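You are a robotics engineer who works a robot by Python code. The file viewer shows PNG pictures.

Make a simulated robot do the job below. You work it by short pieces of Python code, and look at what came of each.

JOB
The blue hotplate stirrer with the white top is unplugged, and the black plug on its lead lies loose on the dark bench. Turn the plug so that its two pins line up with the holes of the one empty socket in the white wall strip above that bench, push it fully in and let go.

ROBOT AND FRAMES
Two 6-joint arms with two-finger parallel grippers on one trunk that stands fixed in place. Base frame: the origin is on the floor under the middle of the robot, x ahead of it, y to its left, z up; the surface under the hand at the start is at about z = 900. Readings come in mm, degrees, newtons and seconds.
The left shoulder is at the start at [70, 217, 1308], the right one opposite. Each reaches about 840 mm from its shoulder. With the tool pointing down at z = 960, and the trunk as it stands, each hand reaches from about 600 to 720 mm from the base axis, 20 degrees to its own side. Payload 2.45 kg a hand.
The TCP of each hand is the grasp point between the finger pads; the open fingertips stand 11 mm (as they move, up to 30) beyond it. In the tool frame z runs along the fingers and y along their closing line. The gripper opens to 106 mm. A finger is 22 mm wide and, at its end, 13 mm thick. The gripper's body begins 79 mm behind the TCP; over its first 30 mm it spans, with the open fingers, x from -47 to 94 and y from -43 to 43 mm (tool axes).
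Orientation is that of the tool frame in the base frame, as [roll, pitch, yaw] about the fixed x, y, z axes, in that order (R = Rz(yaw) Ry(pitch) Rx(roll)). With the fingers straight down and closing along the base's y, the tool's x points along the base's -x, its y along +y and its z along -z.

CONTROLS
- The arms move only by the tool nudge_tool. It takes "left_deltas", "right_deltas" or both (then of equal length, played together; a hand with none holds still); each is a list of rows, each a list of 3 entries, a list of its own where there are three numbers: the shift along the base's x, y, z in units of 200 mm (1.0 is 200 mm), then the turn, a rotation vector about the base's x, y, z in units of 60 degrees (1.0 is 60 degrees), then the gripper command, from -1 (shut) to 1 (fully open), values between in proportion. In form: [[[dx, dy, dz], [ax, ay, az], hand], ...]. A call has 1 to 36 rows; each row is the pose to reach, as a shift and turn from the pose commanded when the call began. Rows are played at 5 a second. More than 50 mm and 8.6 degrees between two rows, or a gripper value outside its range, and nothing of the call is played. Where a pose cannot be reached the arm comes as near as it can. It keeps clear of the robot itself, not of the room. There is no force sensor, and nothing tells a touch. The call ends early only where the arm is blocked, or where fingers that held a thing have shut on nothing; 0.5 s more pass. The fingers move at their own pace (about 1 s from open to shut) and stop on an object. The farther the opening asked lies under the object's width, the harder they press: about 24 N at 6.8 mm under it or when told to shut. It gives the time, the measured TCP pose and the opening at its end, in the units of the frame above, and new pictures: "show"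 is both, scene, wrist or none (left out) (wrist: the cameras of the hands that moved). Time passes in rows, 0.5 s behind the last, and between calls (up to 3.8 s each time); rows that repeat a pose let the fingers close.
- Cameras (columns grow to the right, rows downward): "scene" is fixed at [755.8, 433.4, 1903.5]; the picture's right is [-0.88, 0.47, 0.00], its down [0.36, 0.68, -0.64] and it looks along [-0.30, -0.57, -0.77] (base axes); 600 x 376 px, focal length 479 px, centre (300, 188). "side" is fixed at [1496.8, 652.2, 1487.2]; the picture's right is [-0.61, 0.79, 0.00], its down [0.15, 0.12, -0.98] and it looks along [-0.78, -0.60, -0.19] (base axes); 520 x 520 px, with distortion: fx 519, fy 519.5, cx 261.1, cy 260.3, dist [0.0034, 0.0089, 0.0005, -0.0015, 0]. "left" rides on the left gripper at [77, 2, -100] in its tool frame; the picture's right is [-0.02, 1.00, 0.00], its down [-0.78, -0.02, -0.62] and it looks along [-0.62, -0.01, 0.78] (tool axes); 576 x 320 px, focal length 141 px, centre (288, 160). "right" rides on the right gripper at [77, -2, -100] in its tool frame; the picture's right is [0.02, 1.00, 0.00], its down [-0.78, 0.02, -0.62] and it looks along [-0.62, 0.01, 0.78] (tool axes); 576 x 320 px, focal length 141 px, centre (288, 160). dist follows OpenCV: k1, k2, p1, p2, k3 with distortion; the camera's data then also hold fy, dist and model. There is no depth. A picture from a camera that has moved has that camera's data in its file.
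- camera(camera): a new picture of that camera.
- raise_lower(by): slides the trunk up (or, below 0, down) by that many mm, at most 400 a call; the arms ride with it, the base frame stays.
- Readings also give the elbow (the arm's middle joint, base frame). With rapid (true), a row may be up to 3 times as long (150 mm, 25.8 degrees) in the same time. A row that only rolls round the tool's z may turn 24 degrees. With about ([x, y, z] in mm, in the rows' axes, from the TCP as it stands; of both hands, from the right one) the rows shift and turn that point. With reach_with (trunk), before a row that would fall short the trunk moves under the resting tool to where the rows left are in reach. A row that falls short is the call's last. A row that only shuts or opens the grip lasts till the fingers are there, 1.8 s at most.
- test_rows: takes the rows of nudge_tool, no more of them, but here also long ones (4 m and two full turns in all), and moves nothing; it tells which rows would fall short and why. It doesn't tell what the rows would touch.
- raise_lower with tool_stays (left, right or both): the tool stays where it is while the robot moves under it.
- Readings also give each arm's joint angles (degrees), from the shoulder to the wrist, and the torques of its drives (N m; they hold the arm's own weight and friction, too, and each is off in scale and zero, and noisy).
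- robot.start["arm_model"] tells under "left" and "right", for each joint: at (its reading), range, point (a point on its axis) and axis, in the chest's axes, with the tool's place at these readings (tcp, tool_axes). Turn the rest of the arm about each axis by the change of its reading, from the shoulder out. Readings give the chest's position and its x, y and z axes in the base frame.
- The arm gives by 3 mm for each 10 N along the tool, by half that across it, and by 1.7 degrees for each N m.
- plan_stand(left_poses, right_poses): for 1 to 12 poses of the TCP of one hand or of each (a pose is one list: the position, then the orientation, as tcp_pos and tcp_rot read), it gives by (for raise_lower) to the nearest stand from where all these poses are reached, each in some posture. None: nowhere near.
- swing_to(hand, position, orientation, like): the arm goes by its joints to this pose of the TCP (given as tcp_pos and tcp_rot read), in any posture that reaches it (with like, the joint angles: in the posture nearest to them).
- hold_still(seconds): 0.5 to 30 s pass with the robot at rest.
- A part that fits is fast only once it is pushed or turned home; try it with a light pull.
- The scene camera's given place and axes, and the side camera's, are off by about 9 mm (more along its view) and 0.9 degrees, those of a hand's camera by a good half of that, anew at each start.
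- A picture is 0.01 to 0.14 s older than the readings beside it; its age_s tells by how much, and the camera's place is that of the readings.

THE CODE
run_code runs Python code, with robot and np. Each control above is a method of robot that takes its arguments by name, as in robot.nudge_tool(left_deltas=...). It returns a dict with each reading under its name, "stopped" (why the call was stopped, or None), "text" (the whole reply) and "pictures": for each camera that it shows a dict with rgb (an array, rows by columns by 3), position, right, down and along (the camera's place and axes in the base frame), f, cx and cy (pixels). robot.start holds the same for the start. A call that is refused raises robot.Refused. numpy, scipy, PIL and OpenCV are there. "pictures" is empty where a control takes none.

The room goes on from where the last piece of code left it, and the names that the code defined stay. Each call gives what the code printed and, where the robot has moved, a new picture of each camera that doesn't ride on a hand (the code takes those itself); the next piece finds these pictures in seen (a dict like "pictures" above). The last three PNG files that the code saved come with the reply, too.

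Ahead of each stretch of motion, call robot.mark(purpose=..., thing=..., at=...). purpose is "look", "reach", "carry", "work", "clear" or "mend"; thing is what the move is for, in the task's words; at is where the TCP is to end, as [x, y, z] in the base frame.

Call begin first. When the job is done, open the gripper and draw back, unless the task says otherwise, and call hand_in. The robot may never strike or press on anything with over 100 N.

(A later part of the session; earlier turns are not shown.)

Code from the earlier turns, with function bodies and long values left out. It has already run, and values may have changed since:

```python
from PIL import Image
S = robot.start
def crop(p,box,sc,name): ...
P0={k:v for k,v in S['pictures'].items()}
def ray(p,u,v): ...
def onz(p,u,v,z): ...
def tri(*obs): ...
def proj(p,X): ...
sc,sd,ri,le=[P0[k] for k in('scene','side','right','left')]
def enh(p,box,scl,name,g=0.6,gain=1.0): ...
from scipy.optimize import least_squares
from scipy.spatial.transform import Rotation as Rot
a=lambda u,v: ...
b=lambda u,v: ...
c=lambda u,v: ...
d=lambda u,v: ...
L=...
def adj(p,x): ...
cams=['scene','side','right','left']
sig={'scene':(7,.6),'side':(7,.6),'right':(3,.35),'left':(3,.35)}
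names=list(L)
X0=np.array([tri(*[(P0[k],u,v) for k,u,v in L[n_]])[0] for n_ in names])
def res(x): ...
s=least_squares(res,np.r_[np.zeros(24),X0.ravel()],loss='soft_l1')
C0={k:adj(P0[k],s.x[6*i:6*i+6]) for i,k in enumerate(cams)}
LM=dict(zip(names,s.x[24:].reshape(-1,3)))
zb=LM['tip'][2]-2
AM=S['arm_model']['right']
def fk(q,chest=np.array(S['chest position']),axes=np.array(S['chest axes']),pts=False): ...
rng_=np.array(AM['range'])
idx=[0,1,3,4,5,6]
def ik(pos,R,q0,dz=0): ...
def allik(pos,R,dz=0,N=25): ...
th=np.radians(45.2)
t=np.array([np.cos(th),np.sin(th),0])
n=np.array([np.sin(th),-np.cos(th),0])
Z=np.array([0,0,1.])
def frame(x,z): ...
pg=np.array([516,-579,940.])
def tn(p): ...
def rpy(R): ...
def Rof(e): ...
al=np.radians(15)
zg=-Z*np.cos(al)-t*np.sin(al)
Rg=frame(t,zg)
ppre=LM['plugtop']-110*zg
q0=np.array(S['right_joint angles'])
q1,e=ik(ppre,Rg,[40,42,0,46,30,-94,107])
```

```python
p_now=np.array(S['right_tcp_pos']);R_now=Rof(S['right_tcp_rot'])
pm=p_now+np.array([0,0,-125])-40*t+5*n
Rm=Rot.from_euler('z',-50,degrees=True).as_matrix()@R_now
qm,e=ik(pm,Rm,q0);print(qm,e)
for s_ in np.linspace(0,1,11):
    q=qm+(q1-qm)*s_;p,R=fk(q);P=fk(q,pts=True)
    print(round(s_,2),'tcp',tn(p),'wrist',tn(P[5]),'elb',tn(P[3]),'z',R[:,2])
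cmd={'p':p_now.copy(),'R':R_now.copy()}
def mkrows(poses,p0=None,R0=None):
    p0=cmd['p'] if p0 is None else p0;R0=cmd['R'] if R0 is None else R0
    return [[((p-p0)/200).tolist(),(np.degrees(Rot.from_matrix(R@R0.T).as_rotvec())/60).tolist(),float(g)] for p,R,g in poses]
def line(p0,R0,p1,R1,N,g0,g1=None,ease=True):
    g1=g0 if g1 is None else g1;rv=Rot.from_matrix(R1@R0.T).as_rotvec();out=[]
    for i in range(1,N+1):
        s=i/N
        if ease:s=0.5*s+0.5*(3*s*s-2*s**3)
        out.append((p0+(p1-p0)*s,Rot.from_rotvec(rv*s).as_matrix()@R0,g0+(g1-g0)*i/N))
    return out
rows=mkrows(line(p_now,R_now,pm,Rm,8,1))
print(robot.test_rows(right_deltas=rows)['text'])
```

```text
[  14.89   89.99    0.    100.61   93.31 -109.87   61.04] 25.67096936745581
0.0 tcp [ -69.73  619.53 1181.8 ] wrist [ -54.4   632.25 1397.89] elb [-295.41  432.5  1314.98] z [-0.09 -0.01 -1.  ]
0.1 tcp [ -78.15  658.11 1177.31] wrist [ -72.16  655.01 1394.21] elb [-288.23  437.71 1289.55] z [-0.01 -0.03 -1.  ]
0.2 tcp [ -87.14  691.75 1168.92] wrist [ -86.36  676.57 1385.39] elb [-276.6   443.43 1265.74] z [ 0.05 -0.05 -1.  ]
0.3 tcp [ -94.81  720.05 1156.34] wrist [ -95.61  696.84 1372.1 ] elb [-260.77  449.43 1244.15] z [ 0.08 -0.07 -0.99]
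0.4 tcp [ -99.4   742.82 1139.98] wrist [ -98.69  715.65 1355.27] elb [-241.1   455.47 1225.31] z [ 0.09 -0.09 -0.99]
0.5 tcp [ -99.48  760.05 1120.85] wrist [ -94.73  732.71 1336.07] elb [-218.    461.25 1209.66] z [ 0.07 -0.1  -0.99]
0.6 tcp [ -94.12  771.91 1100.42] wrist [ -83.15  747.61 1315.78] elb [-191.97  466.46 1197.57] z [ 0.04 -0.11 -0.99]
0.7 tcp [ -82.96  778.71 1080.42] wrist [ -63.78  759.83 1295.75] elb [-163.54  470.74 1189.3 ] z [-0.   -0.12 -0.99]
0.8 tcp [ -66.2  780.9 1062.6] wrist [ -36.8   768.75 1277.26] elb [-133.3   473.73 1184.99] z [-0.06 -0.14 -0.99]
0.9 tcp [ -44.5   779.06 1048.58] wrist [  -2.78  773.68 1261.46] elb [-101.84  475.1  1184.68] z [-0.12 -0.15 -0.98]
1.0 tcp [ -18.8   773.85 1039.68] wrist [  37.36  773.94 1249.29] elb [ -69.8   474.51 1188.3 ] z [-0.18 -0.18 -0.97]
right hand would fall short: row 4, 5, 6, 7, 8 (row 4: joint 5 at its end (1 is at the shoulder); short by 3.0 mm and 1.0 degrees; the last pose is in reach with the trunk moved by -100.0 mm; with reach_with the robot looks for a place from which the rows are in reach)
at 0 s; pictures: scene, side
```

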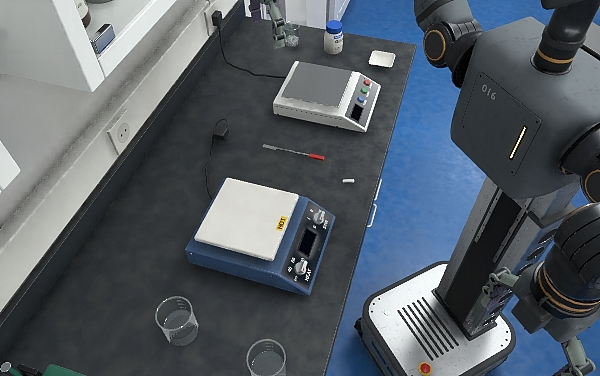

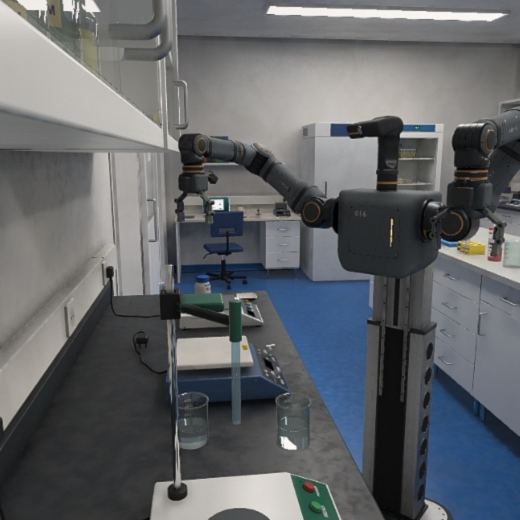

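```python
def clr(q):
    w=tn(fk(q,pts=True)[5])
    return np.hypot(max(640-w[1],0),max(1490-w[2],0))
best=[]
g=np.random.default_rng(1)
for i in range(2500):
    qv=np.array([g.uniform(0,50),g.uniform(35,75),0,g.uniform(45,100),0,0,0])
    # choose wrist joints for tool ~down
    c_=min(clr(q0+(np.r_[qv[:4],q0[4:]]-q0)*s_) for s_ in (0.03,.06,.1,.15,.2,.3))
    if c_<clr(q0)+0.5: continue
    w=fk(qv,pts=True)[5];w0=fk(q0,pts=True)[5];w1=fk(q1,pts=True)[5]
    if w[2]<1270: continue
    best.append((np.linalg.norm(w-w0)+np.linalg.norm(w-w1),qv,tn(w),c_))
best.sort(key=lambda x:x[0]);print(clr(q0))
for b_ in best[:10]:print(b_)
# joint-space path via rows in present branch
for qv in ([12,90,0,92,92,-108,55],[10,95,0,90,97,-108,50],[20,75,0,88,74,-110,60],[25,65,0,80,62,-110,70]):
    qv=np.array(qv,float);print(qv)
    for s_ in (0.05,.1,.2,.3,.4,.6,.8,1):
        q=q0+(qv-q0)*s_;p,R=fk(q);P=fk(q,pts=True)
        print('  ',round(s_,2),'tcp',tn(p),'wrist',tn(P[5]),round(clr(q)),'z',tn(R[:,2]))
crop(sd,(150,60,260,230),7,'a.png')
```

```text
38.80231919050789
[  12.   90.    0.   92.   92. -108.   55.]
   0.05 tcp [ -48.92  604.98 1296.46] wrist [ -48.54  605.6  1513.46] 34 z [-0. -0. -1.]
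   0.1 tcp [ -53.07  608.69 1290.94] wrist [ -52.23  609.92 1507.94] 30 z [-0.   -0.01 -1.  ]
   0.2 tcp [ -60.92  615.75 1279.34] wrist [ -59.09  618.32 1496.31] 22 z [-0.01 -0.01 -1.  ]
   0.3 tcp [ -68.14  622.3  1267.01] wrist [ -65.24  626.37 1483.95] 15 z [-0.01 -0.02 -1.  ]
   0.4 tcp [ -74.68  628.3  1254.01] wrist [ -70.65  634.02 1470.9 ] 20 z [-0.02 -0.03 -1.  ]
   0.6 tcp [ -85.62  638.44 1226.2 ] wrist [ -79.05  648.04 1442.89] 47 z [-0.03 -0.04 -1.  ]
   0.8 tcp [ -93.48  645.87 1196.4 ] wrist [ -84.02  660.13 1412.72] 77 z [-0.04 -0.07 -1.  ]
   1 tcp [ -98.05  650.29 1165.13] wrist [ -85.34  670.03 1380.86] 109 z [-0.06 -0.09 -0.99]
[  10.   95.    0.   90.   97. -108.   50.]
   0.05 tcp [ -48.82  604.73 1297.24] wrist [ -48.29  605.58 1514.24] 34 z [-0. -0. -1.]
   0.1 tcp [ -52.94  608.2  1292.53] wrist [ -51.79  609.9  1509.52] 30 z [-0.01 -0.01 -1.  ]
   0.2 tcp [ -60.97  614.83 1282.6 ] wrist [ -58.5   618.39 1499.56] 22 z [-0.01 -0.02 -1.  ]
   0.3 tcp [ -68.68  620.99 1272.  ] wrist [ -64.81  626.62 1488.89] 13 z [-0.02 -0.03 -1.  ]
   0.4 tcp [ -76.03  626.66 1260.75] wrist [ -70.67  634.57 1477.54] 14 z [-0.02 -0.04 -1.  ]
   0.6 tcp [ -89.56  636.34 1236.48] wrist [ -80.94  649.5  1452.91] 37 z [-0.04 -0.06 -1.  ]
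   0.8 tcp [-101.31  643.57 1210.09] wrist [ -89.08  662.94 1425.88] 64 z [-0.06 -0.09 -0.99]
   1 tcp [-111.07  648.1  1181.94] wrist [ -94.87  674.66 1396.7 ] 93 z [-0.07 -0.12 -0.99]
[  20.   75.    0.   88.   74. -110.   60.]
   0.05 tcp [ -50.76  608.05 1296.14] wrist [ -51.34  606.97 1513.14] 33 z [ 0.    0.01 -1.  ]
   0.1 tcp [ -56.56  614.74 1290.06] wrist [ -57.6   612.65 1507.05] 27 z [ 0.    0.01 -1.  ]
   0.2 tcp [ -67.11  627.51 1276.64] wrist [ -68.88  623.7  1493.6 ] 16 z [ 0.01  0.02 -1.  ]
   0.3 tcp [ -76.11  639.34 1261.65] wrist [ -78.37  634.27 1478.58] 13 z [ 0.01  0.02 -1.  ]
   0.4 tcp [ -83.42  650.13 1245.23] wrist [ -85.9   644.28 1462.14] 28 z [ 0.01  0.03 -1.  ]
   0.6 tcp [ -92.4   668.14 1208.87] wrist [ -94.47  662.32 1425.78] 64 z [ 0.01  0.03 -1.  ]
   0.8 tcp [ -93.15  680.72 1169.2 ] wrist [ -93.67  677.13 1386.17] 104 z [ 0.    0.02 -1.  ]
   1 tcp [ -85.13  687.22 1128.17] wrist [ -82.96  688.01 1345.16] 145 z [-0.01 -0.   -1.  ]
[  25.   65.    0.   80.   62. -110.   70.]
   0.05 tcp [ -52.3   611.36 1296.59] wrist [ -54.13  608.77 1513.57] 31 z [ 0.01  0.01 -1.  ]
   0.1 tcp [ -59.64  621.24 1290.63] wrist [ -63.06  616.27 1507.55] 24 z [ 0.02  0.02 -1.  ]
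   0.2 tcp [ -73.09  639.97 1276.45] wrist [ -79.22  630.95 1493.18] 9 z [ 0.03  0.04 -1.  ]
   0.3 tcp [ -84.58  657.12 1259.38] wrist [ -92.72  645.12 1475.9 ] 14 z [ 0.04  0.06 -1.  ]
   0.4 tcp [ -93.69  672.44 1239.67] wrist [-103.13  658.62 1456.02] 34 z [ 0.04  0.06 -1.  ]
   0.6 tcp [-103.26  696.76 1193.61] wrist [-113.23  682.95 1409.95] 80 z [ 0.05  0.06 -1.  ]
   0.8 tcp [ -99.36  711.38 1141.73] wrist [-107.22  702.43 1358.41] 132 z [ 0.04  0.04 -1.  ]
   1 tcp [ -80.77  715.19 1088.44] wrist [ -83.96  715.35 1305.42] 185 z [ 0.01 -0.   -1.  ]
at 0 s; pictures: a.png
```

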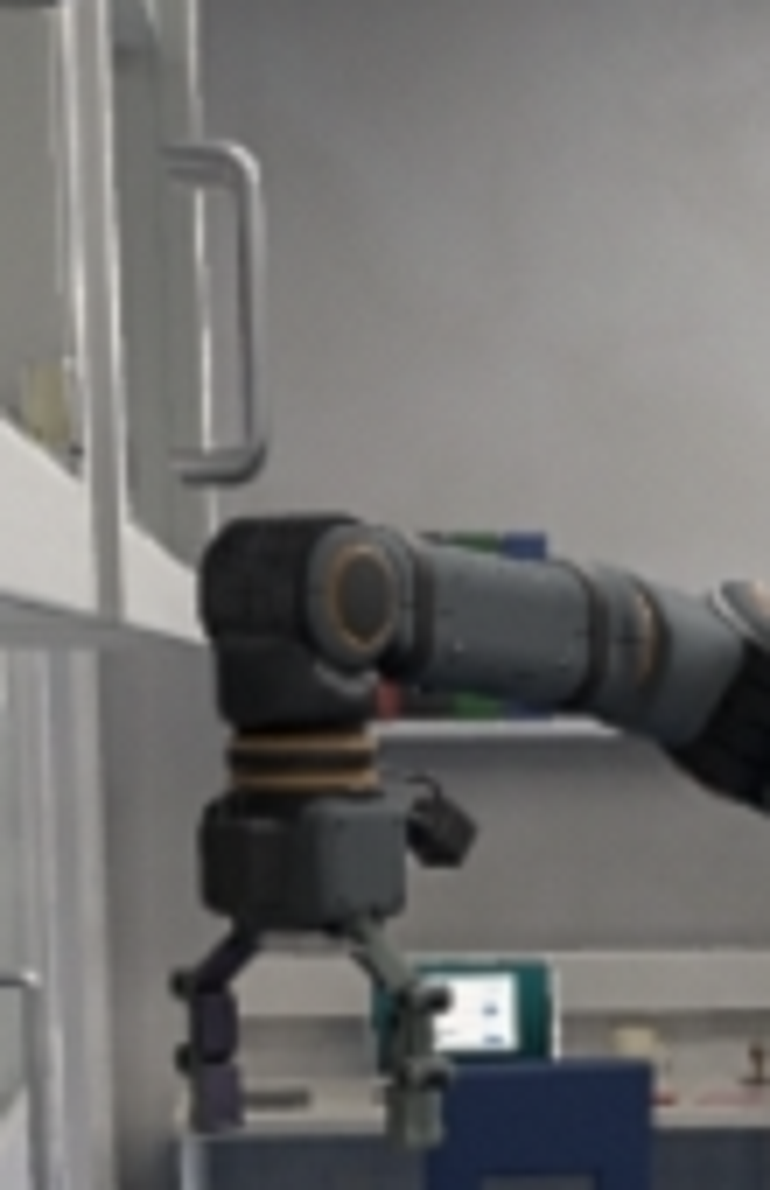

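```python
for z_ in(1485,1495,1505):print(z_,[tn(onz(C0['scene'],*a(u,v)[1:],z_)) for u,v in((240,238),(272,203),(478,0))])
for tw,nw,zw,lean in[(-10,600,1420,15),(0,605,1410,15),(20,610,1410,15),(20,610,1420,8)]:
    w=tw*t+nw*n+zw*Z
    Rm=Rot.from_euler('y',-lean,degrees=True).as_matrix()@Rot.from_euler('z',-45,degrees=True).as_matrix()@R_now
    pm=w+217*Rm[:,2]
    path=line(p_now,R_now,pm,Rm,8,1);q=q0.copy();print(tw,nw,zw,lean,pm)
    for p,R,_ in path:
        q,e=ik(p,R,q);print('   ',q,round(e,1),tn(p-217*R[:,2]))
    print(robot.test_rows(right_deltas=mkrows(path))['text'])
    print([tn(fk(q+(q1-q)*s_,pts=True)[5]).round().tolist() for s_ in np.linspace(0,1,8)])
```

```text
1485 [array([ 441.81,  667.13, 1485.  ]), array([ 411.57,  666.92, 1485.  ]), array([ 192.63,  652.76, 1485.  ])]
1495 [array([ 451.53,  656.85, 1495.  ]), array([ 422.02,  656.64, 1495.  ]), array([ 208.36,  642.83, 1495.  ])]
1505 [array([ 461.24,  646.58, 1505.  ]), array([ 432.46,  646.37, 1505.  ]), array([ 224.1 ,  632.89, 1505.  ])]
-10 600 1420 15 [ 474.86 -429.88 1210.39]
    [  7.42 123.79   0.    97.1  124.68 -92.2    9.6 ] 0.0 [ -41.46  604.46 1511.43]
    [  6.93 122.5    0.    98.09 123.66 -89.49  15.85] 0.0 [ -38.86  605.42 1500.23]
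    [  6.28 121.01   0.    99.35 122.16 -86.16  23.39] 0.0 [ -35.28  605.86 1486.53]
    [  5.4  119.55   0.   100.77 120.25 -82.4   31.67] 0.0 [ -30.74  605.54 1471.37]
    [  4.23 118.4    0.   102.22 118.12 -78.44  40.06] 0.0 [ -25.38  604.48 1455.86]
    [  2.78 117.78   0.   103.53 116.1  -74.5   47.94] 0.0 [ -19.64  602.94 1441.25]
    [  1.22 117.71   0.   104.57 114.44 -70.95  54.63] 0.0 [ -14.2   601.31 1428.84]
    [ -0.1  117.96   0.   105.26 113.34 -68.27  59.42] 0.0 [ -10.  600. 1420.]
every row is in reach
[[-10.0, 600.0, 1420.0], [-61.0, 638.0, 1433.0], [-107.0, 673.0, 1424.0], [-135.0, 706.0, 1395.0], [-137.0, 736.0, 1353.0], [-108.0, 760.0, 1308.0], [-48.0, 775.0, 1271.0], [37.0, 774.0, 1249.0]]
0 605 1410 15 [ 485.45 -426.3  1200.39]
    [  7.14 123.95   0.    97.07 124.8  -91.92   9.56] 0.0 [ -40.62  604.88 1510.59]
    [  6.22 122.94   0.    98.   124.01 -88.79  15.72] 0.0 [ -36.83  606.44 1498.2 ]
    [  4.99 121.88   0.    99.15 122.86 -84.87  23.13] 0.0 [ -31.83  607.59 1483.08]
    [  3.39 121.02   0.   100.43 121.44 -80.37  31.22] 0.0 [ -25.74  608.04 1466.37]
    [  1.43 120.62   0.   101.68 119.94 -75.55  39.4 ] 0.0 [ -18.84  607.75 1449.32]
    [ -0.79 120.8    0.   102.77 118.59 -70.74  47.07] 0.0 [ -11.67  606.92 1433.28]
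    [ -3.   121.44   0.   103.6  117.55 -66.45  53.6 ] 0.0 [  -5.04  605.89 1419.68]
    [ -4.75 122.19   0.   104.12 116.88 -63.26  58.29] 0.0 [  -0.  605. 1410.]
every row is in reach
[[0.0, 605.0, 1410.0], [-56.0, 643.0, 1429.0], [-108.0, 677.0, 1422.0], [-141.0, 708.0, 1393.0], [-146.0, 737.0, 1350.0], [-117.0, 761.0, 1304.0], [-54.0, 775.0, 1267.0], [37.0, 774.0, 1249.0]]
20 610 1410 15 [ 503.09 -415.64 1200.39]
    [  6.63 124.54   0.    96.91 125.33 -91.45   9.38] 0.0 [ -38.94  605.3  1510.59]
    [  4.96 124.43   0.    97.59 125.37 -87.6   15.25] 0.0 [ -32.77  607.46 1498.2 ]
    [  2.79 124.56   0.    98.43 125.33 -82.76  22.28] 0.0 [ -24.91  609.32 1483.08]
    [  0.17 125.09   0.    99.33 125.25 -77.21  29.9 ] 0.0 [ -15.74  610.54 1466.37]
    [ -2.77 126.13   0.   100.18 125.2  -71.33  37.59] 0.0 [  -5.76  611.02 1449.32]
    [ -5.81 127.59   0.   100.86 125.24 -65.64  44.8 ] 0.0 [   4.27  610.91 1433.28]
    [ -8.58 129.22   0.   101.32 125.35 -60.73  50.94] 0.0 [  13.28  610.47 1419.68]
    [-10.66 130.6    0.   101.57 125.47 -57.21  55.36] 0.0 [  20.  610. 1410.]
every row is in reach
[[20.0, 610.0, 1410.0], [-47.0, 648.0, 1437.0], [-110.0, 680.0, 1434.0], [-153.0, 710.0, 1403.0], [-163.0, 738.0, 1355.0], [-134.0, 762.0, 1304.0], [-64.0, 777.0, 1265.0], [37.0, 774.0, 1249.0]]
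20 610 1420 8 [ 477.13 -415.64 1205.11]
    [  6.63 124.71   0.    96.97 125.35 -91.97   9.44] 0.0 [ -38.4   604.7  1511.03]
    [  4.92 124.86   0.    97.69 125.49 -88.89  15.35] 0.0 [ -31.58  606.24 1499.39]
    [  2.72 125.3    0.    98.5  125.71 -85.01  22.36] 0.0 [ -23.17  607.68 1485.37]
    [  0.11 126.12   0.    99.28 126.03 -80.59  29.88] 0.0 [ -13.72  608.82 1470.11]
    [ -2.74 127.32   0.    99.96 126.5  -75.97  37.34] 0.0 [  -3.86  609.55 1454.74]
    [ -5.58 128.8    0.   100.46 127.07 -71.53  44.19] 0.0 [   5.67  609.91 1440.47]
    [ -8.1  130.3    0.   100.77 127.68 -67.75  49.91] 0.0 [  13.97  610.02 1428.48]
    [ -9.94 131.49   0.   100.93 128.17 -65.05  53.93] 0.0 [  20.  610. 1420.]
every row is in reach
[[20.0, 610.0, 1420.0], [-48.0, 647.0, 1446.0], [-112.0, 679.0, 1441.0], [-156.0, 709.0, 1409.0], [-166.0, 738.0, 1359.0], [-136.0, 762.0, 1306.0], [-65.0, 777.0, 1266.0], [37.0, 774.0, 1249.0]]
at 0 s; pictures: scene, side
```

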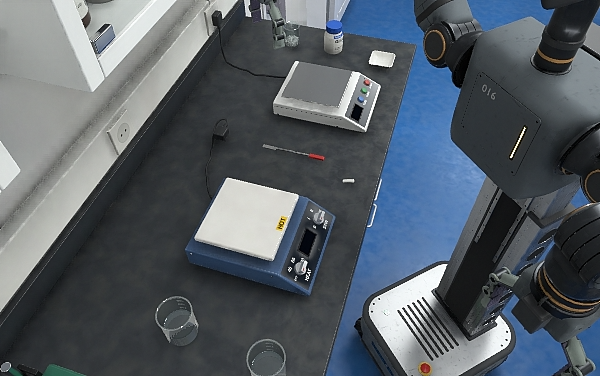

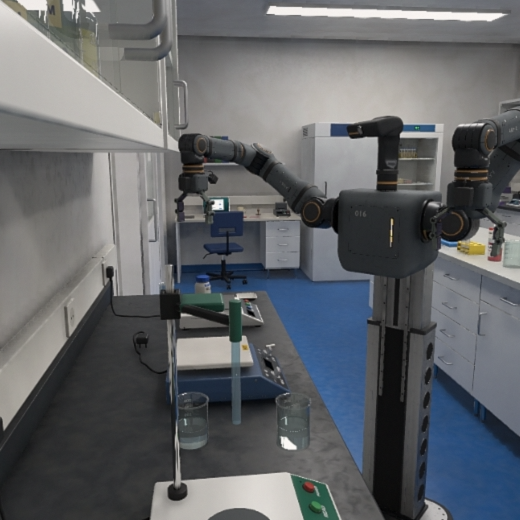

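```python
G=lambda w:w/53-1
LOG=[]
def shot(rd,name):
    p=robot.camera(camera='right')['pictures']['right']
    p=dict(p);p['tcp']=np.array(rd['right_tcp_pos']);p['R']=Rof(rd['right_tcp_rot']);p['w']=rd['right_width'];p['name']=name;p['rd']={k:v for k,v in rd.items() if k!='pictures'}
    LOG.append(p);return p
shot(S,'start')
w=-10*t+610*n+1400*Z
Rm=Rot.from_euler('y',-12,degrees=True).as_matrix()@Rot.from_euler('z',-45,degrees=True).as_matrix()@R_now
pm=w+217*Rm[:,2]
path=line(p_now,R_now,pm,Rm,8,1,G(72));rows=mkrows(path)
tx=robot.test_rows(right_deltas=rows)['text'];print(tx)
assert 'every row' in tx
robot.mark(purpose='reach',thing='black plug',at=ppre.tolist())
rd=robot.nudge_tool(right_deltas=rows);print(rd['text']);cmd={'p':pm,'R':Rm}
p1=shot(rd,'via')
q=np.array(rd['right_joint angles'])
print([tn(fk(q+(q1-q)*s_,chest=np.array(rd['chest position']),pts=True)[5]).round().tolist() for s_ in np.linspace(0,1,10)])
print([tn(fk(q+(q1-q)*s_,chest=np.array(rd['chest position']))[0]).round().tolist() for s_ in np.linspace(0,1,10)])
enh(p1,(0,0,576,320),2.5,'a.png',0.8,1.2)
```

```text
every row is in reach
t: 2.2
left_tcp_pos: [401.7, 336.9, 1300.5]
left_tcp_rot: [180.0, 0.0, -180.0]
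left_width: 106.0
left_joint angles: [4.5, 146.5, 0.0, 109.1, 145.9, -78.4, 10.6]
left_joint torques: [8.51, 6.48, 0.1, -5.61, -0.04, -0.19, -0.08]
left_elbow: [78.8, 382.3, 1559.2]
right_tcp_pos: [469.0, -434.8, 1186.4]
right_tcp_rot: [171.6, 8.2, 134.4]
right_width: 71.6
right_joint angles: [-2.3, 115.9, 0.0, 104.7, 111.8, -69.9, 59.0]
right_joint torques: [10.07, 11.2, -0.34, -3.44, -0.18, 0.22, 0.17]
right_elbow: [105.1, -484.2, 1436.4]
right joints allow a turn about the tool's z of: [110.0, -230.0]
trunk travel left (down, up): [-781.0, 159.0]
chest position: [2.8, -0.8, 1307.0]
chest axes: [[1.0, 0.0, -0.0022], [0.0, 1.0, 0.0005], [0.0022, -0.0005, 1.0]]
[[-11.0, 608.0, 1400.0], [-50.0, 637.0, 1413.0], [-87.0, 664.0, 1413.0], [-117.0, 689.0, 1399.0], [-134.0, 713.0, 1376.0], [-135.0, 735.0, 1345.0], [-118.0, 754.0, 1313.0], [-83.0, 768.0, 1283.0], [-30.0, 776.0, 1261.0], [38.0, 774.0, 1249.0]]
[[20.0, 639.0, 1188.0], [-16.0, 697.0, 1207.0], [-56.0, 744.0, 1213.0], [-95.0, 780.0, 1203.0], [-124.0, 804.0, 1179.0], [-137.0, 817.0, 1144.0], [-131.0, 819.0, 1106.0], [-108.0, 812.0, 1072.0], [-68.0, 796.0, 1048.0], [-19.0, 774.0, 1040.0]]
at 2 s; pictures: scene, side, a.png
```

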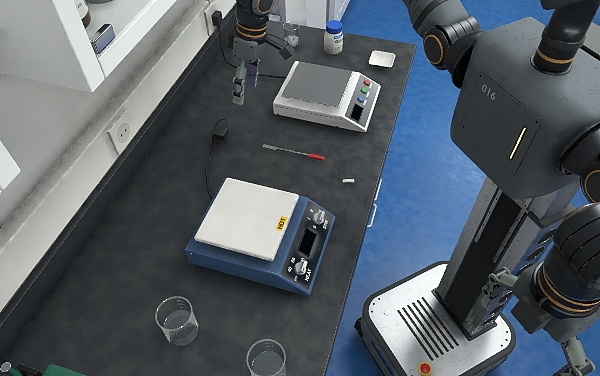

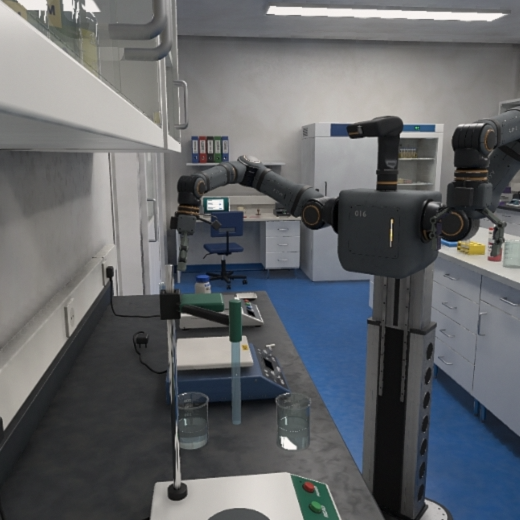

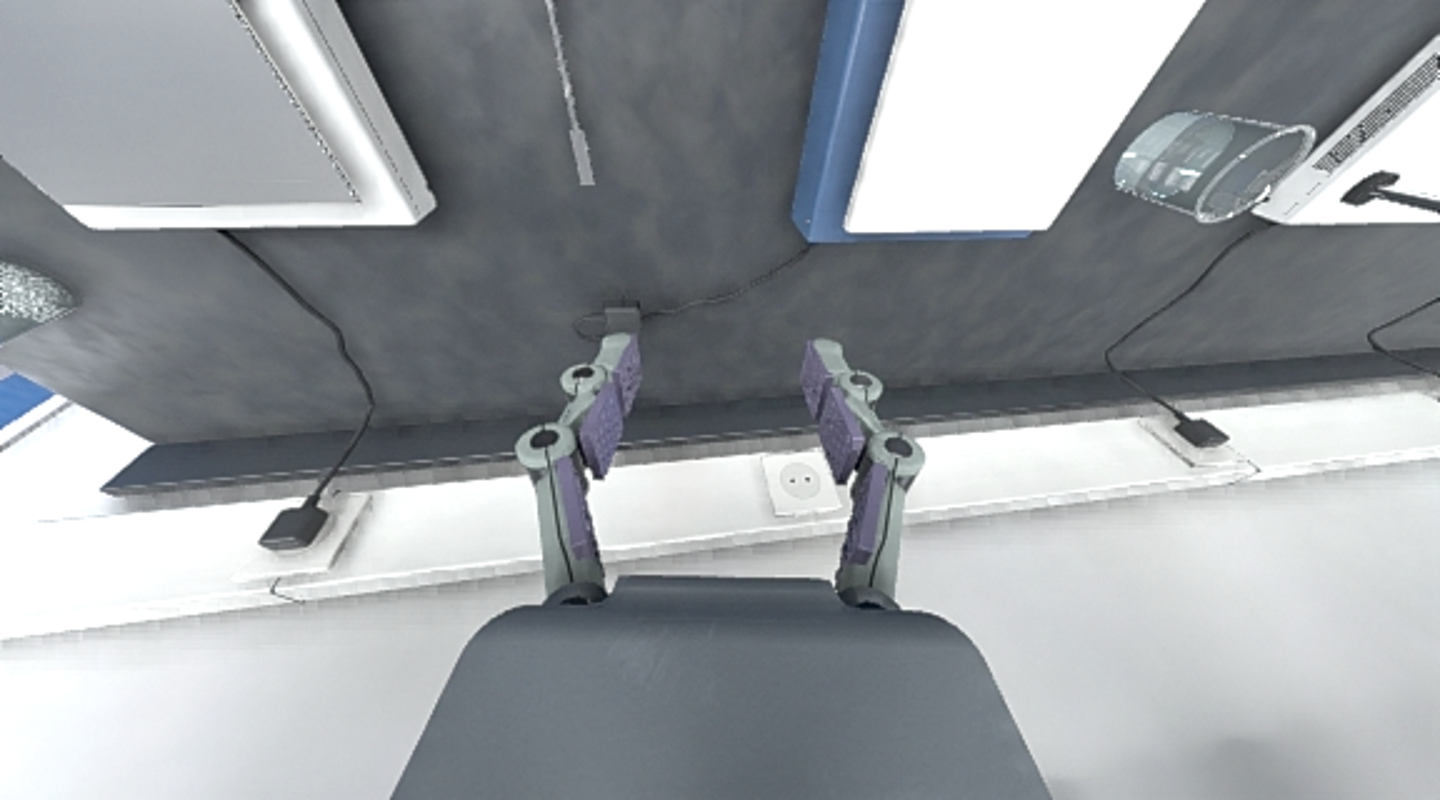

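```python
enh(p1,(222,108,282,148),20,'a.png',0.8,2.2)
enh(p1,(90,185,160,240),16,'b.png',0.7,1.0)
enh(p1,(296,174,346,214),20,'c.png',1.5,1.0)
SEEN={'via':dict(seen)}
```

```text
at 2 s; pictures: a.png, b.png, c.png
```

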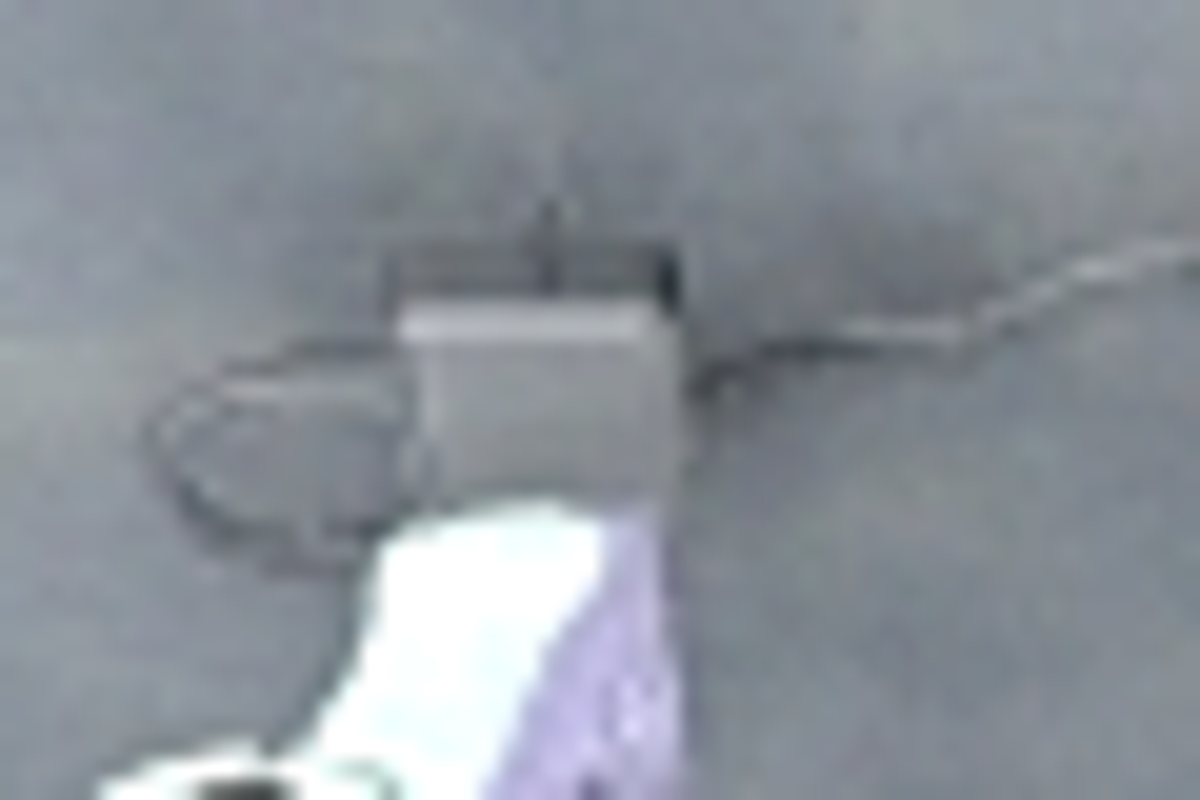

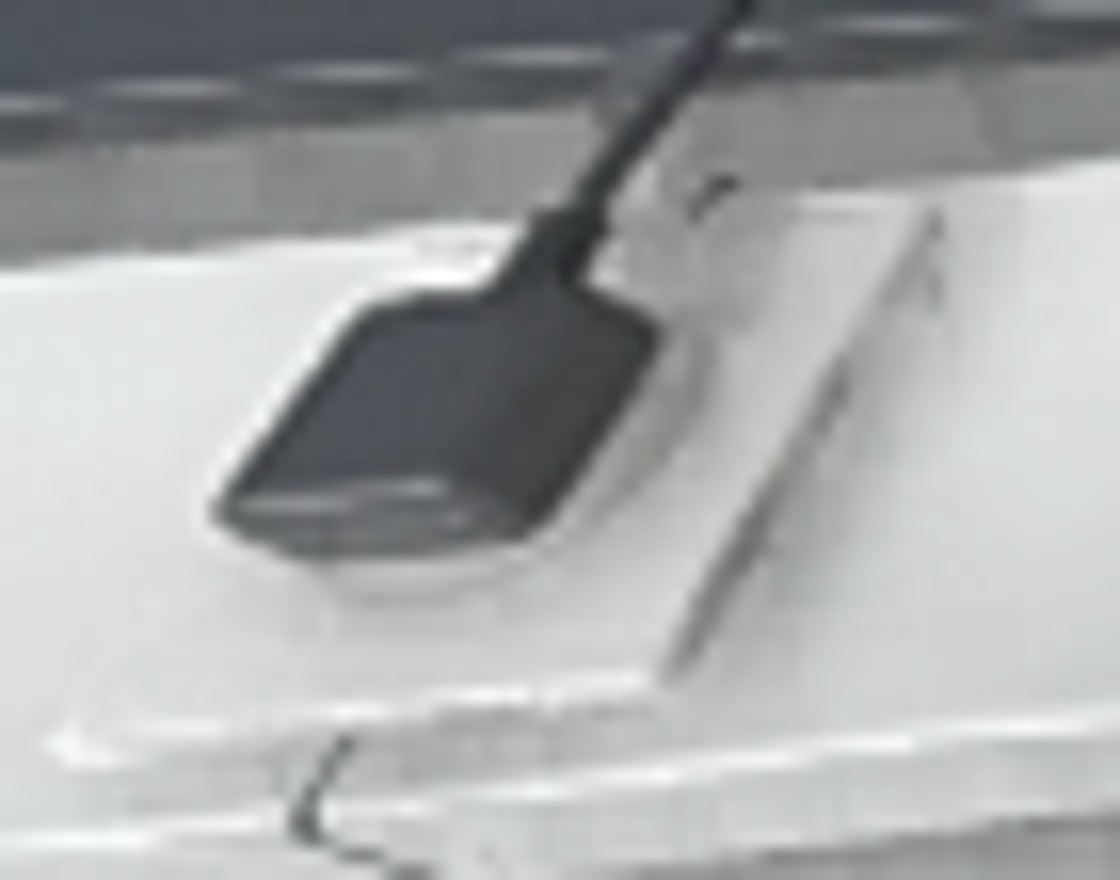

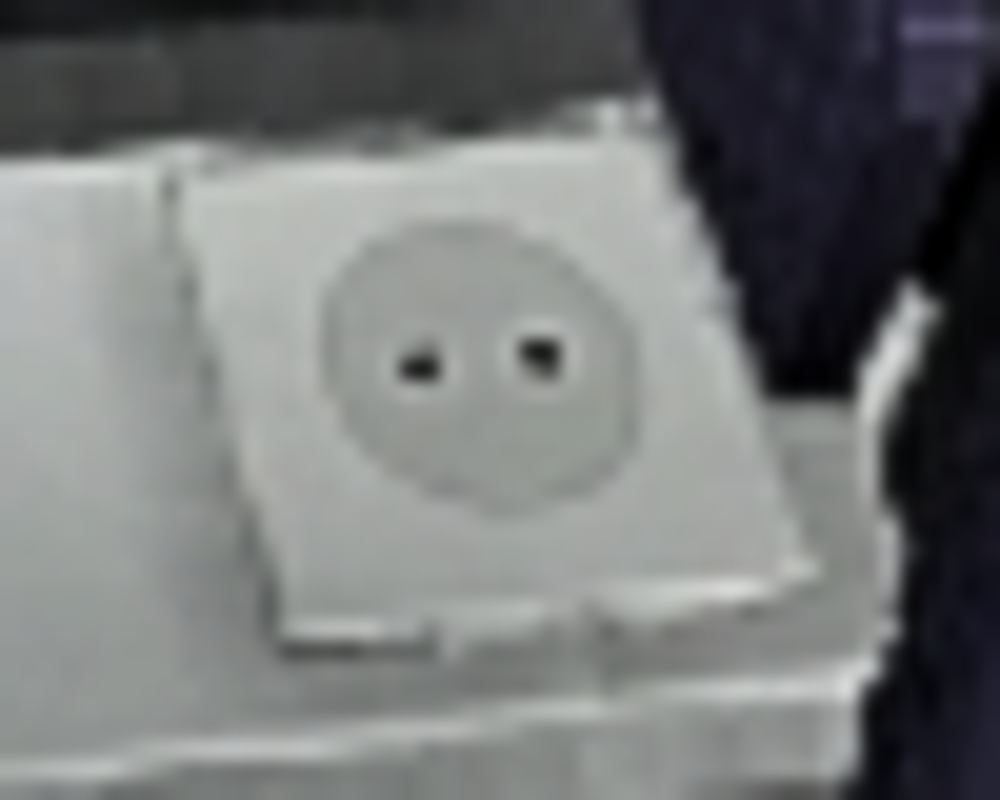

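```python
al=np.radians(18);zg=-Z*np.cos(al)-t*np.sin(al);Rg=frame(t,zg)
ppre=LM['plugtop']-80*zg
q1,e=ik(ppre,Rg,[40,42,0,46,30,-94,107]);print(ppre,rpy(Rg),q1,e)
robot.mark(purpose='reach',thing='black plug',at=ppre.tolist())
rd=robot.swing_to(hand='right',position=ppre.tolist(),orientation=rpy(Rg).tolist(),like=q1.tolist())
def brief(rd):
    print('stopped',rd['stopped'],'t',rd['t']);[print(k,rd[k]) for k in rd if k.startswith('right') or k.startswith('chest p')]
brief(rd);cmd={'p':ppre,'R':Rg}
p2=shot(rd,'pre')
enh(p2,(0,0,576,320),2.5,'a.png',0.8,1.2)
u,v=proj(p2,LM['plugtop']).astype(int);print(u,v)
enh(p2,(u-50,v-45,u+50,v+45),12,'b.png',0.8,2)
```

```text
[ 533.21 -561.28 1009.51] [180.   18.   45.2] [  53.41   32.6     0.     43.65    1.58 -107.01  107.15] 5.048518533903463e-13
stopped None t 6.0
right_tcp_pos [533.6, -560.6, 1009.2]
right_tcp_rot [179.9, 18.2, 45.4]
right_width 71.6
right_joint angles [51.8, 33.0, 0.0, 46.3, 2.6, -108.0, 107.3]
right_joint torques [16.77, 7.36, -0.62, 7.1, -0.39, -0.19, 0.16]
right_elbow [284.6, -380.0, 1179.8]
chest position [3.3, -1.9, 1308.1]
288 121
at 6 s; pictures: scene, side, a.png, b.png
```

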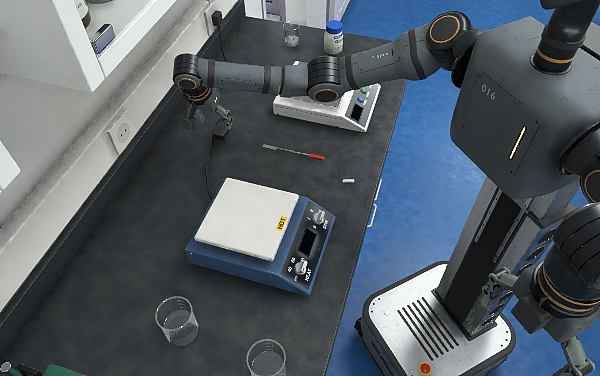

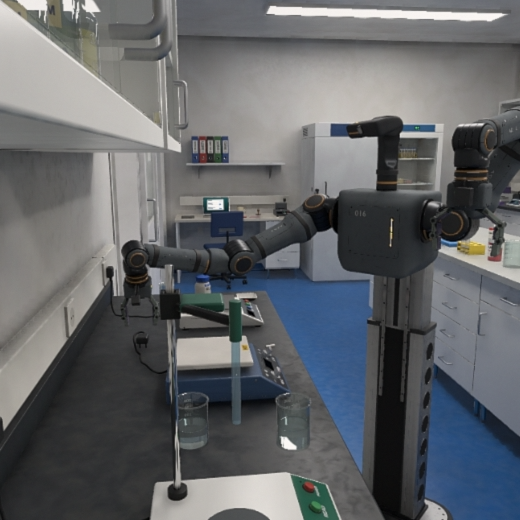

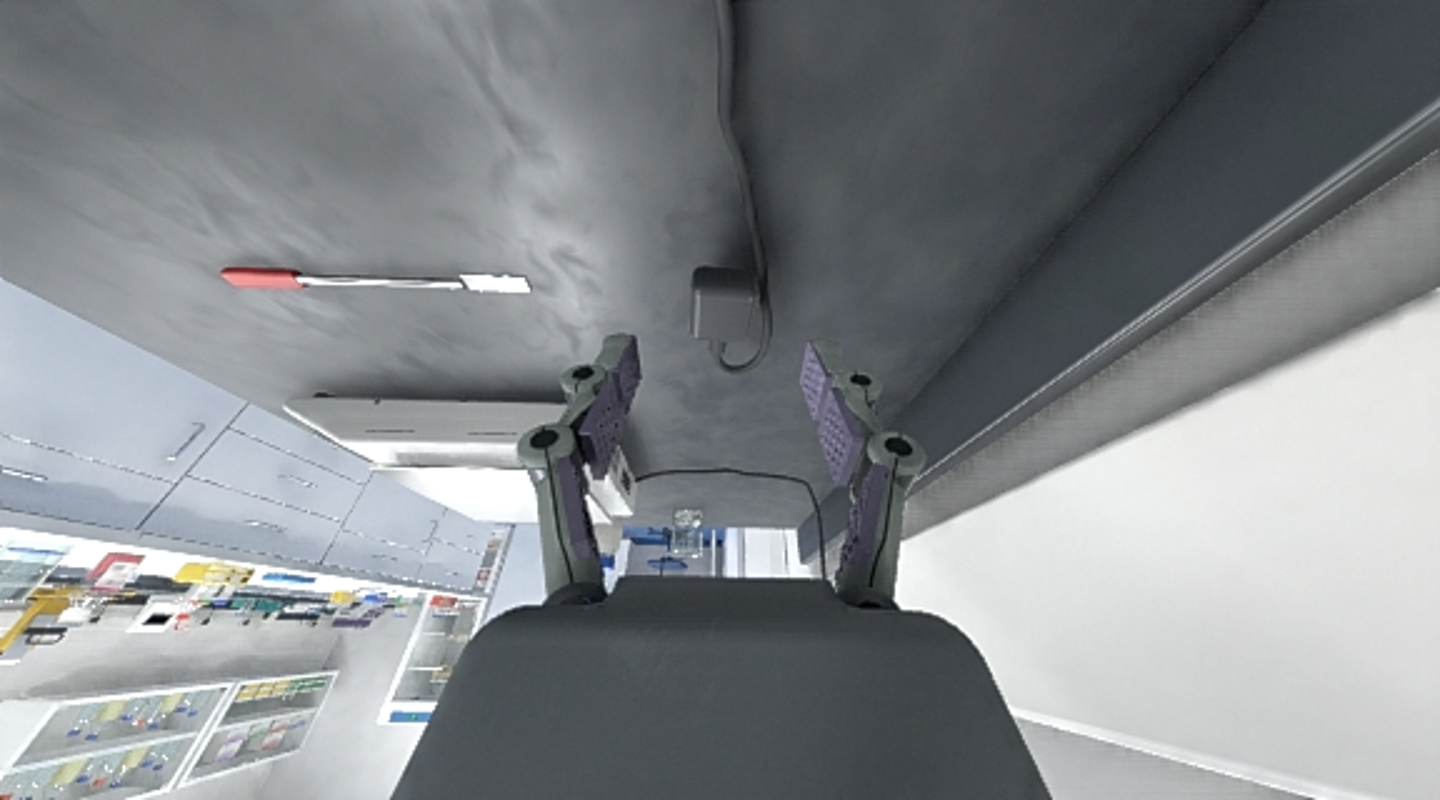

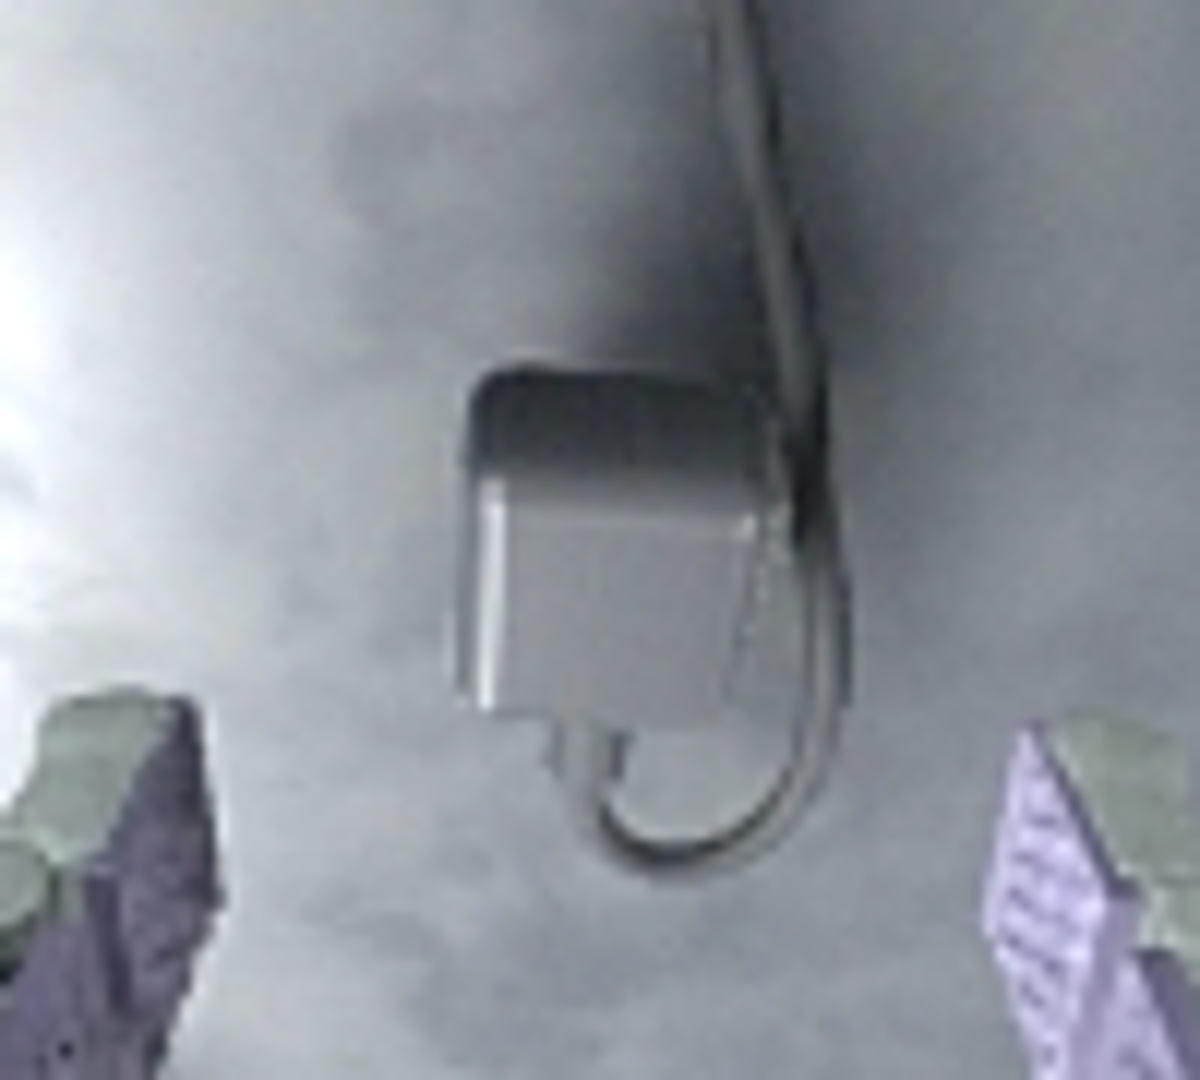

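```python
SEEN['pre']=dict(seen)
from PIL import ImageDraw
def mosaic(items,name,h=12,scl=16,cols=4):
    W=2*h*scl;rows_=(len(items)+cols-1)//cols;M=Image.new('RGB',(cols*(W+16),rows_*(W+16)),'white')
    for i,(p,u,v,lab,gain) in enumerate(items):
        u0=int(round(u))-h;v0=int(round(v))-h
        a_=np.clip(np.asarray(p['rgb'])/255*gain,0,1)**0.85*255
        im=Image.fromarray(a_.astype(np.uint8)).crop((u0,v0,u0+2*h,v0+2*h)).resize((W,W),Image.BICUBIC)
        dr=ImageDraw.Draw(im);x=(u-u0)*scl;y=(v-v0)*scl
        for dx,dy in((1,0),(-1,0),(0,1),(0,-1)):dr.line([x+dx*5,y+dy*5,x+dx*16,y+dy*16],fill=(0,255,0))
        dr.text((3,3),f'{lab} {u:.1f},{v:.1f}',fill=(255,255,0))
        M.paste(im,((i%cols)*(W+16),(i//cols)*(W+16)))
    M.save(name)
p0=LOG[0]
enh(p0,(180,130,260,200),14,'a.png',0.8,1.5);i1=Image.open('a.png').copy();i2=enh(p0,(320,130,400,200),14,'a.png',0.8,1.5)
Image.fromarray(np.hstack([np.asarray(i1),np.asarray(i2)])[:,:]).resize((1600,700),Image.LANCZOS).save('a.png')
enh(p2,(220,120,360,200),11,'b.png',0.8,1.5)
mosaic([(p0,961/3.5,305/3.5,'tip0',1),(p1,587/2.5,185/2.5,'tip1',1),(p2,528/2.5,285/2.5,'tip2',1),(sc,684/2.6,378/2.6,'tipsc',1),
(p0,1124/3.5,122/3.5,'redend0',1),(p2,222/2.5,276/2.5,'redend2',1),(p0,1082/3.5,171/3.5,'redin0',1),(p2,301/2.5,280/2.5,'redin2',1),
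(p0,1107/3.5,505/3.5,'A0',1),(p1,845/2.5,231/2.5,'A1',1),(p0,913/3.5,683/3.5,'sock0',1),(sd,40+193/6,250+403/6,'socksd',1.3)],'c.png')
```

```text
at 6 s; pictures: a.png, b.png, c.png
```

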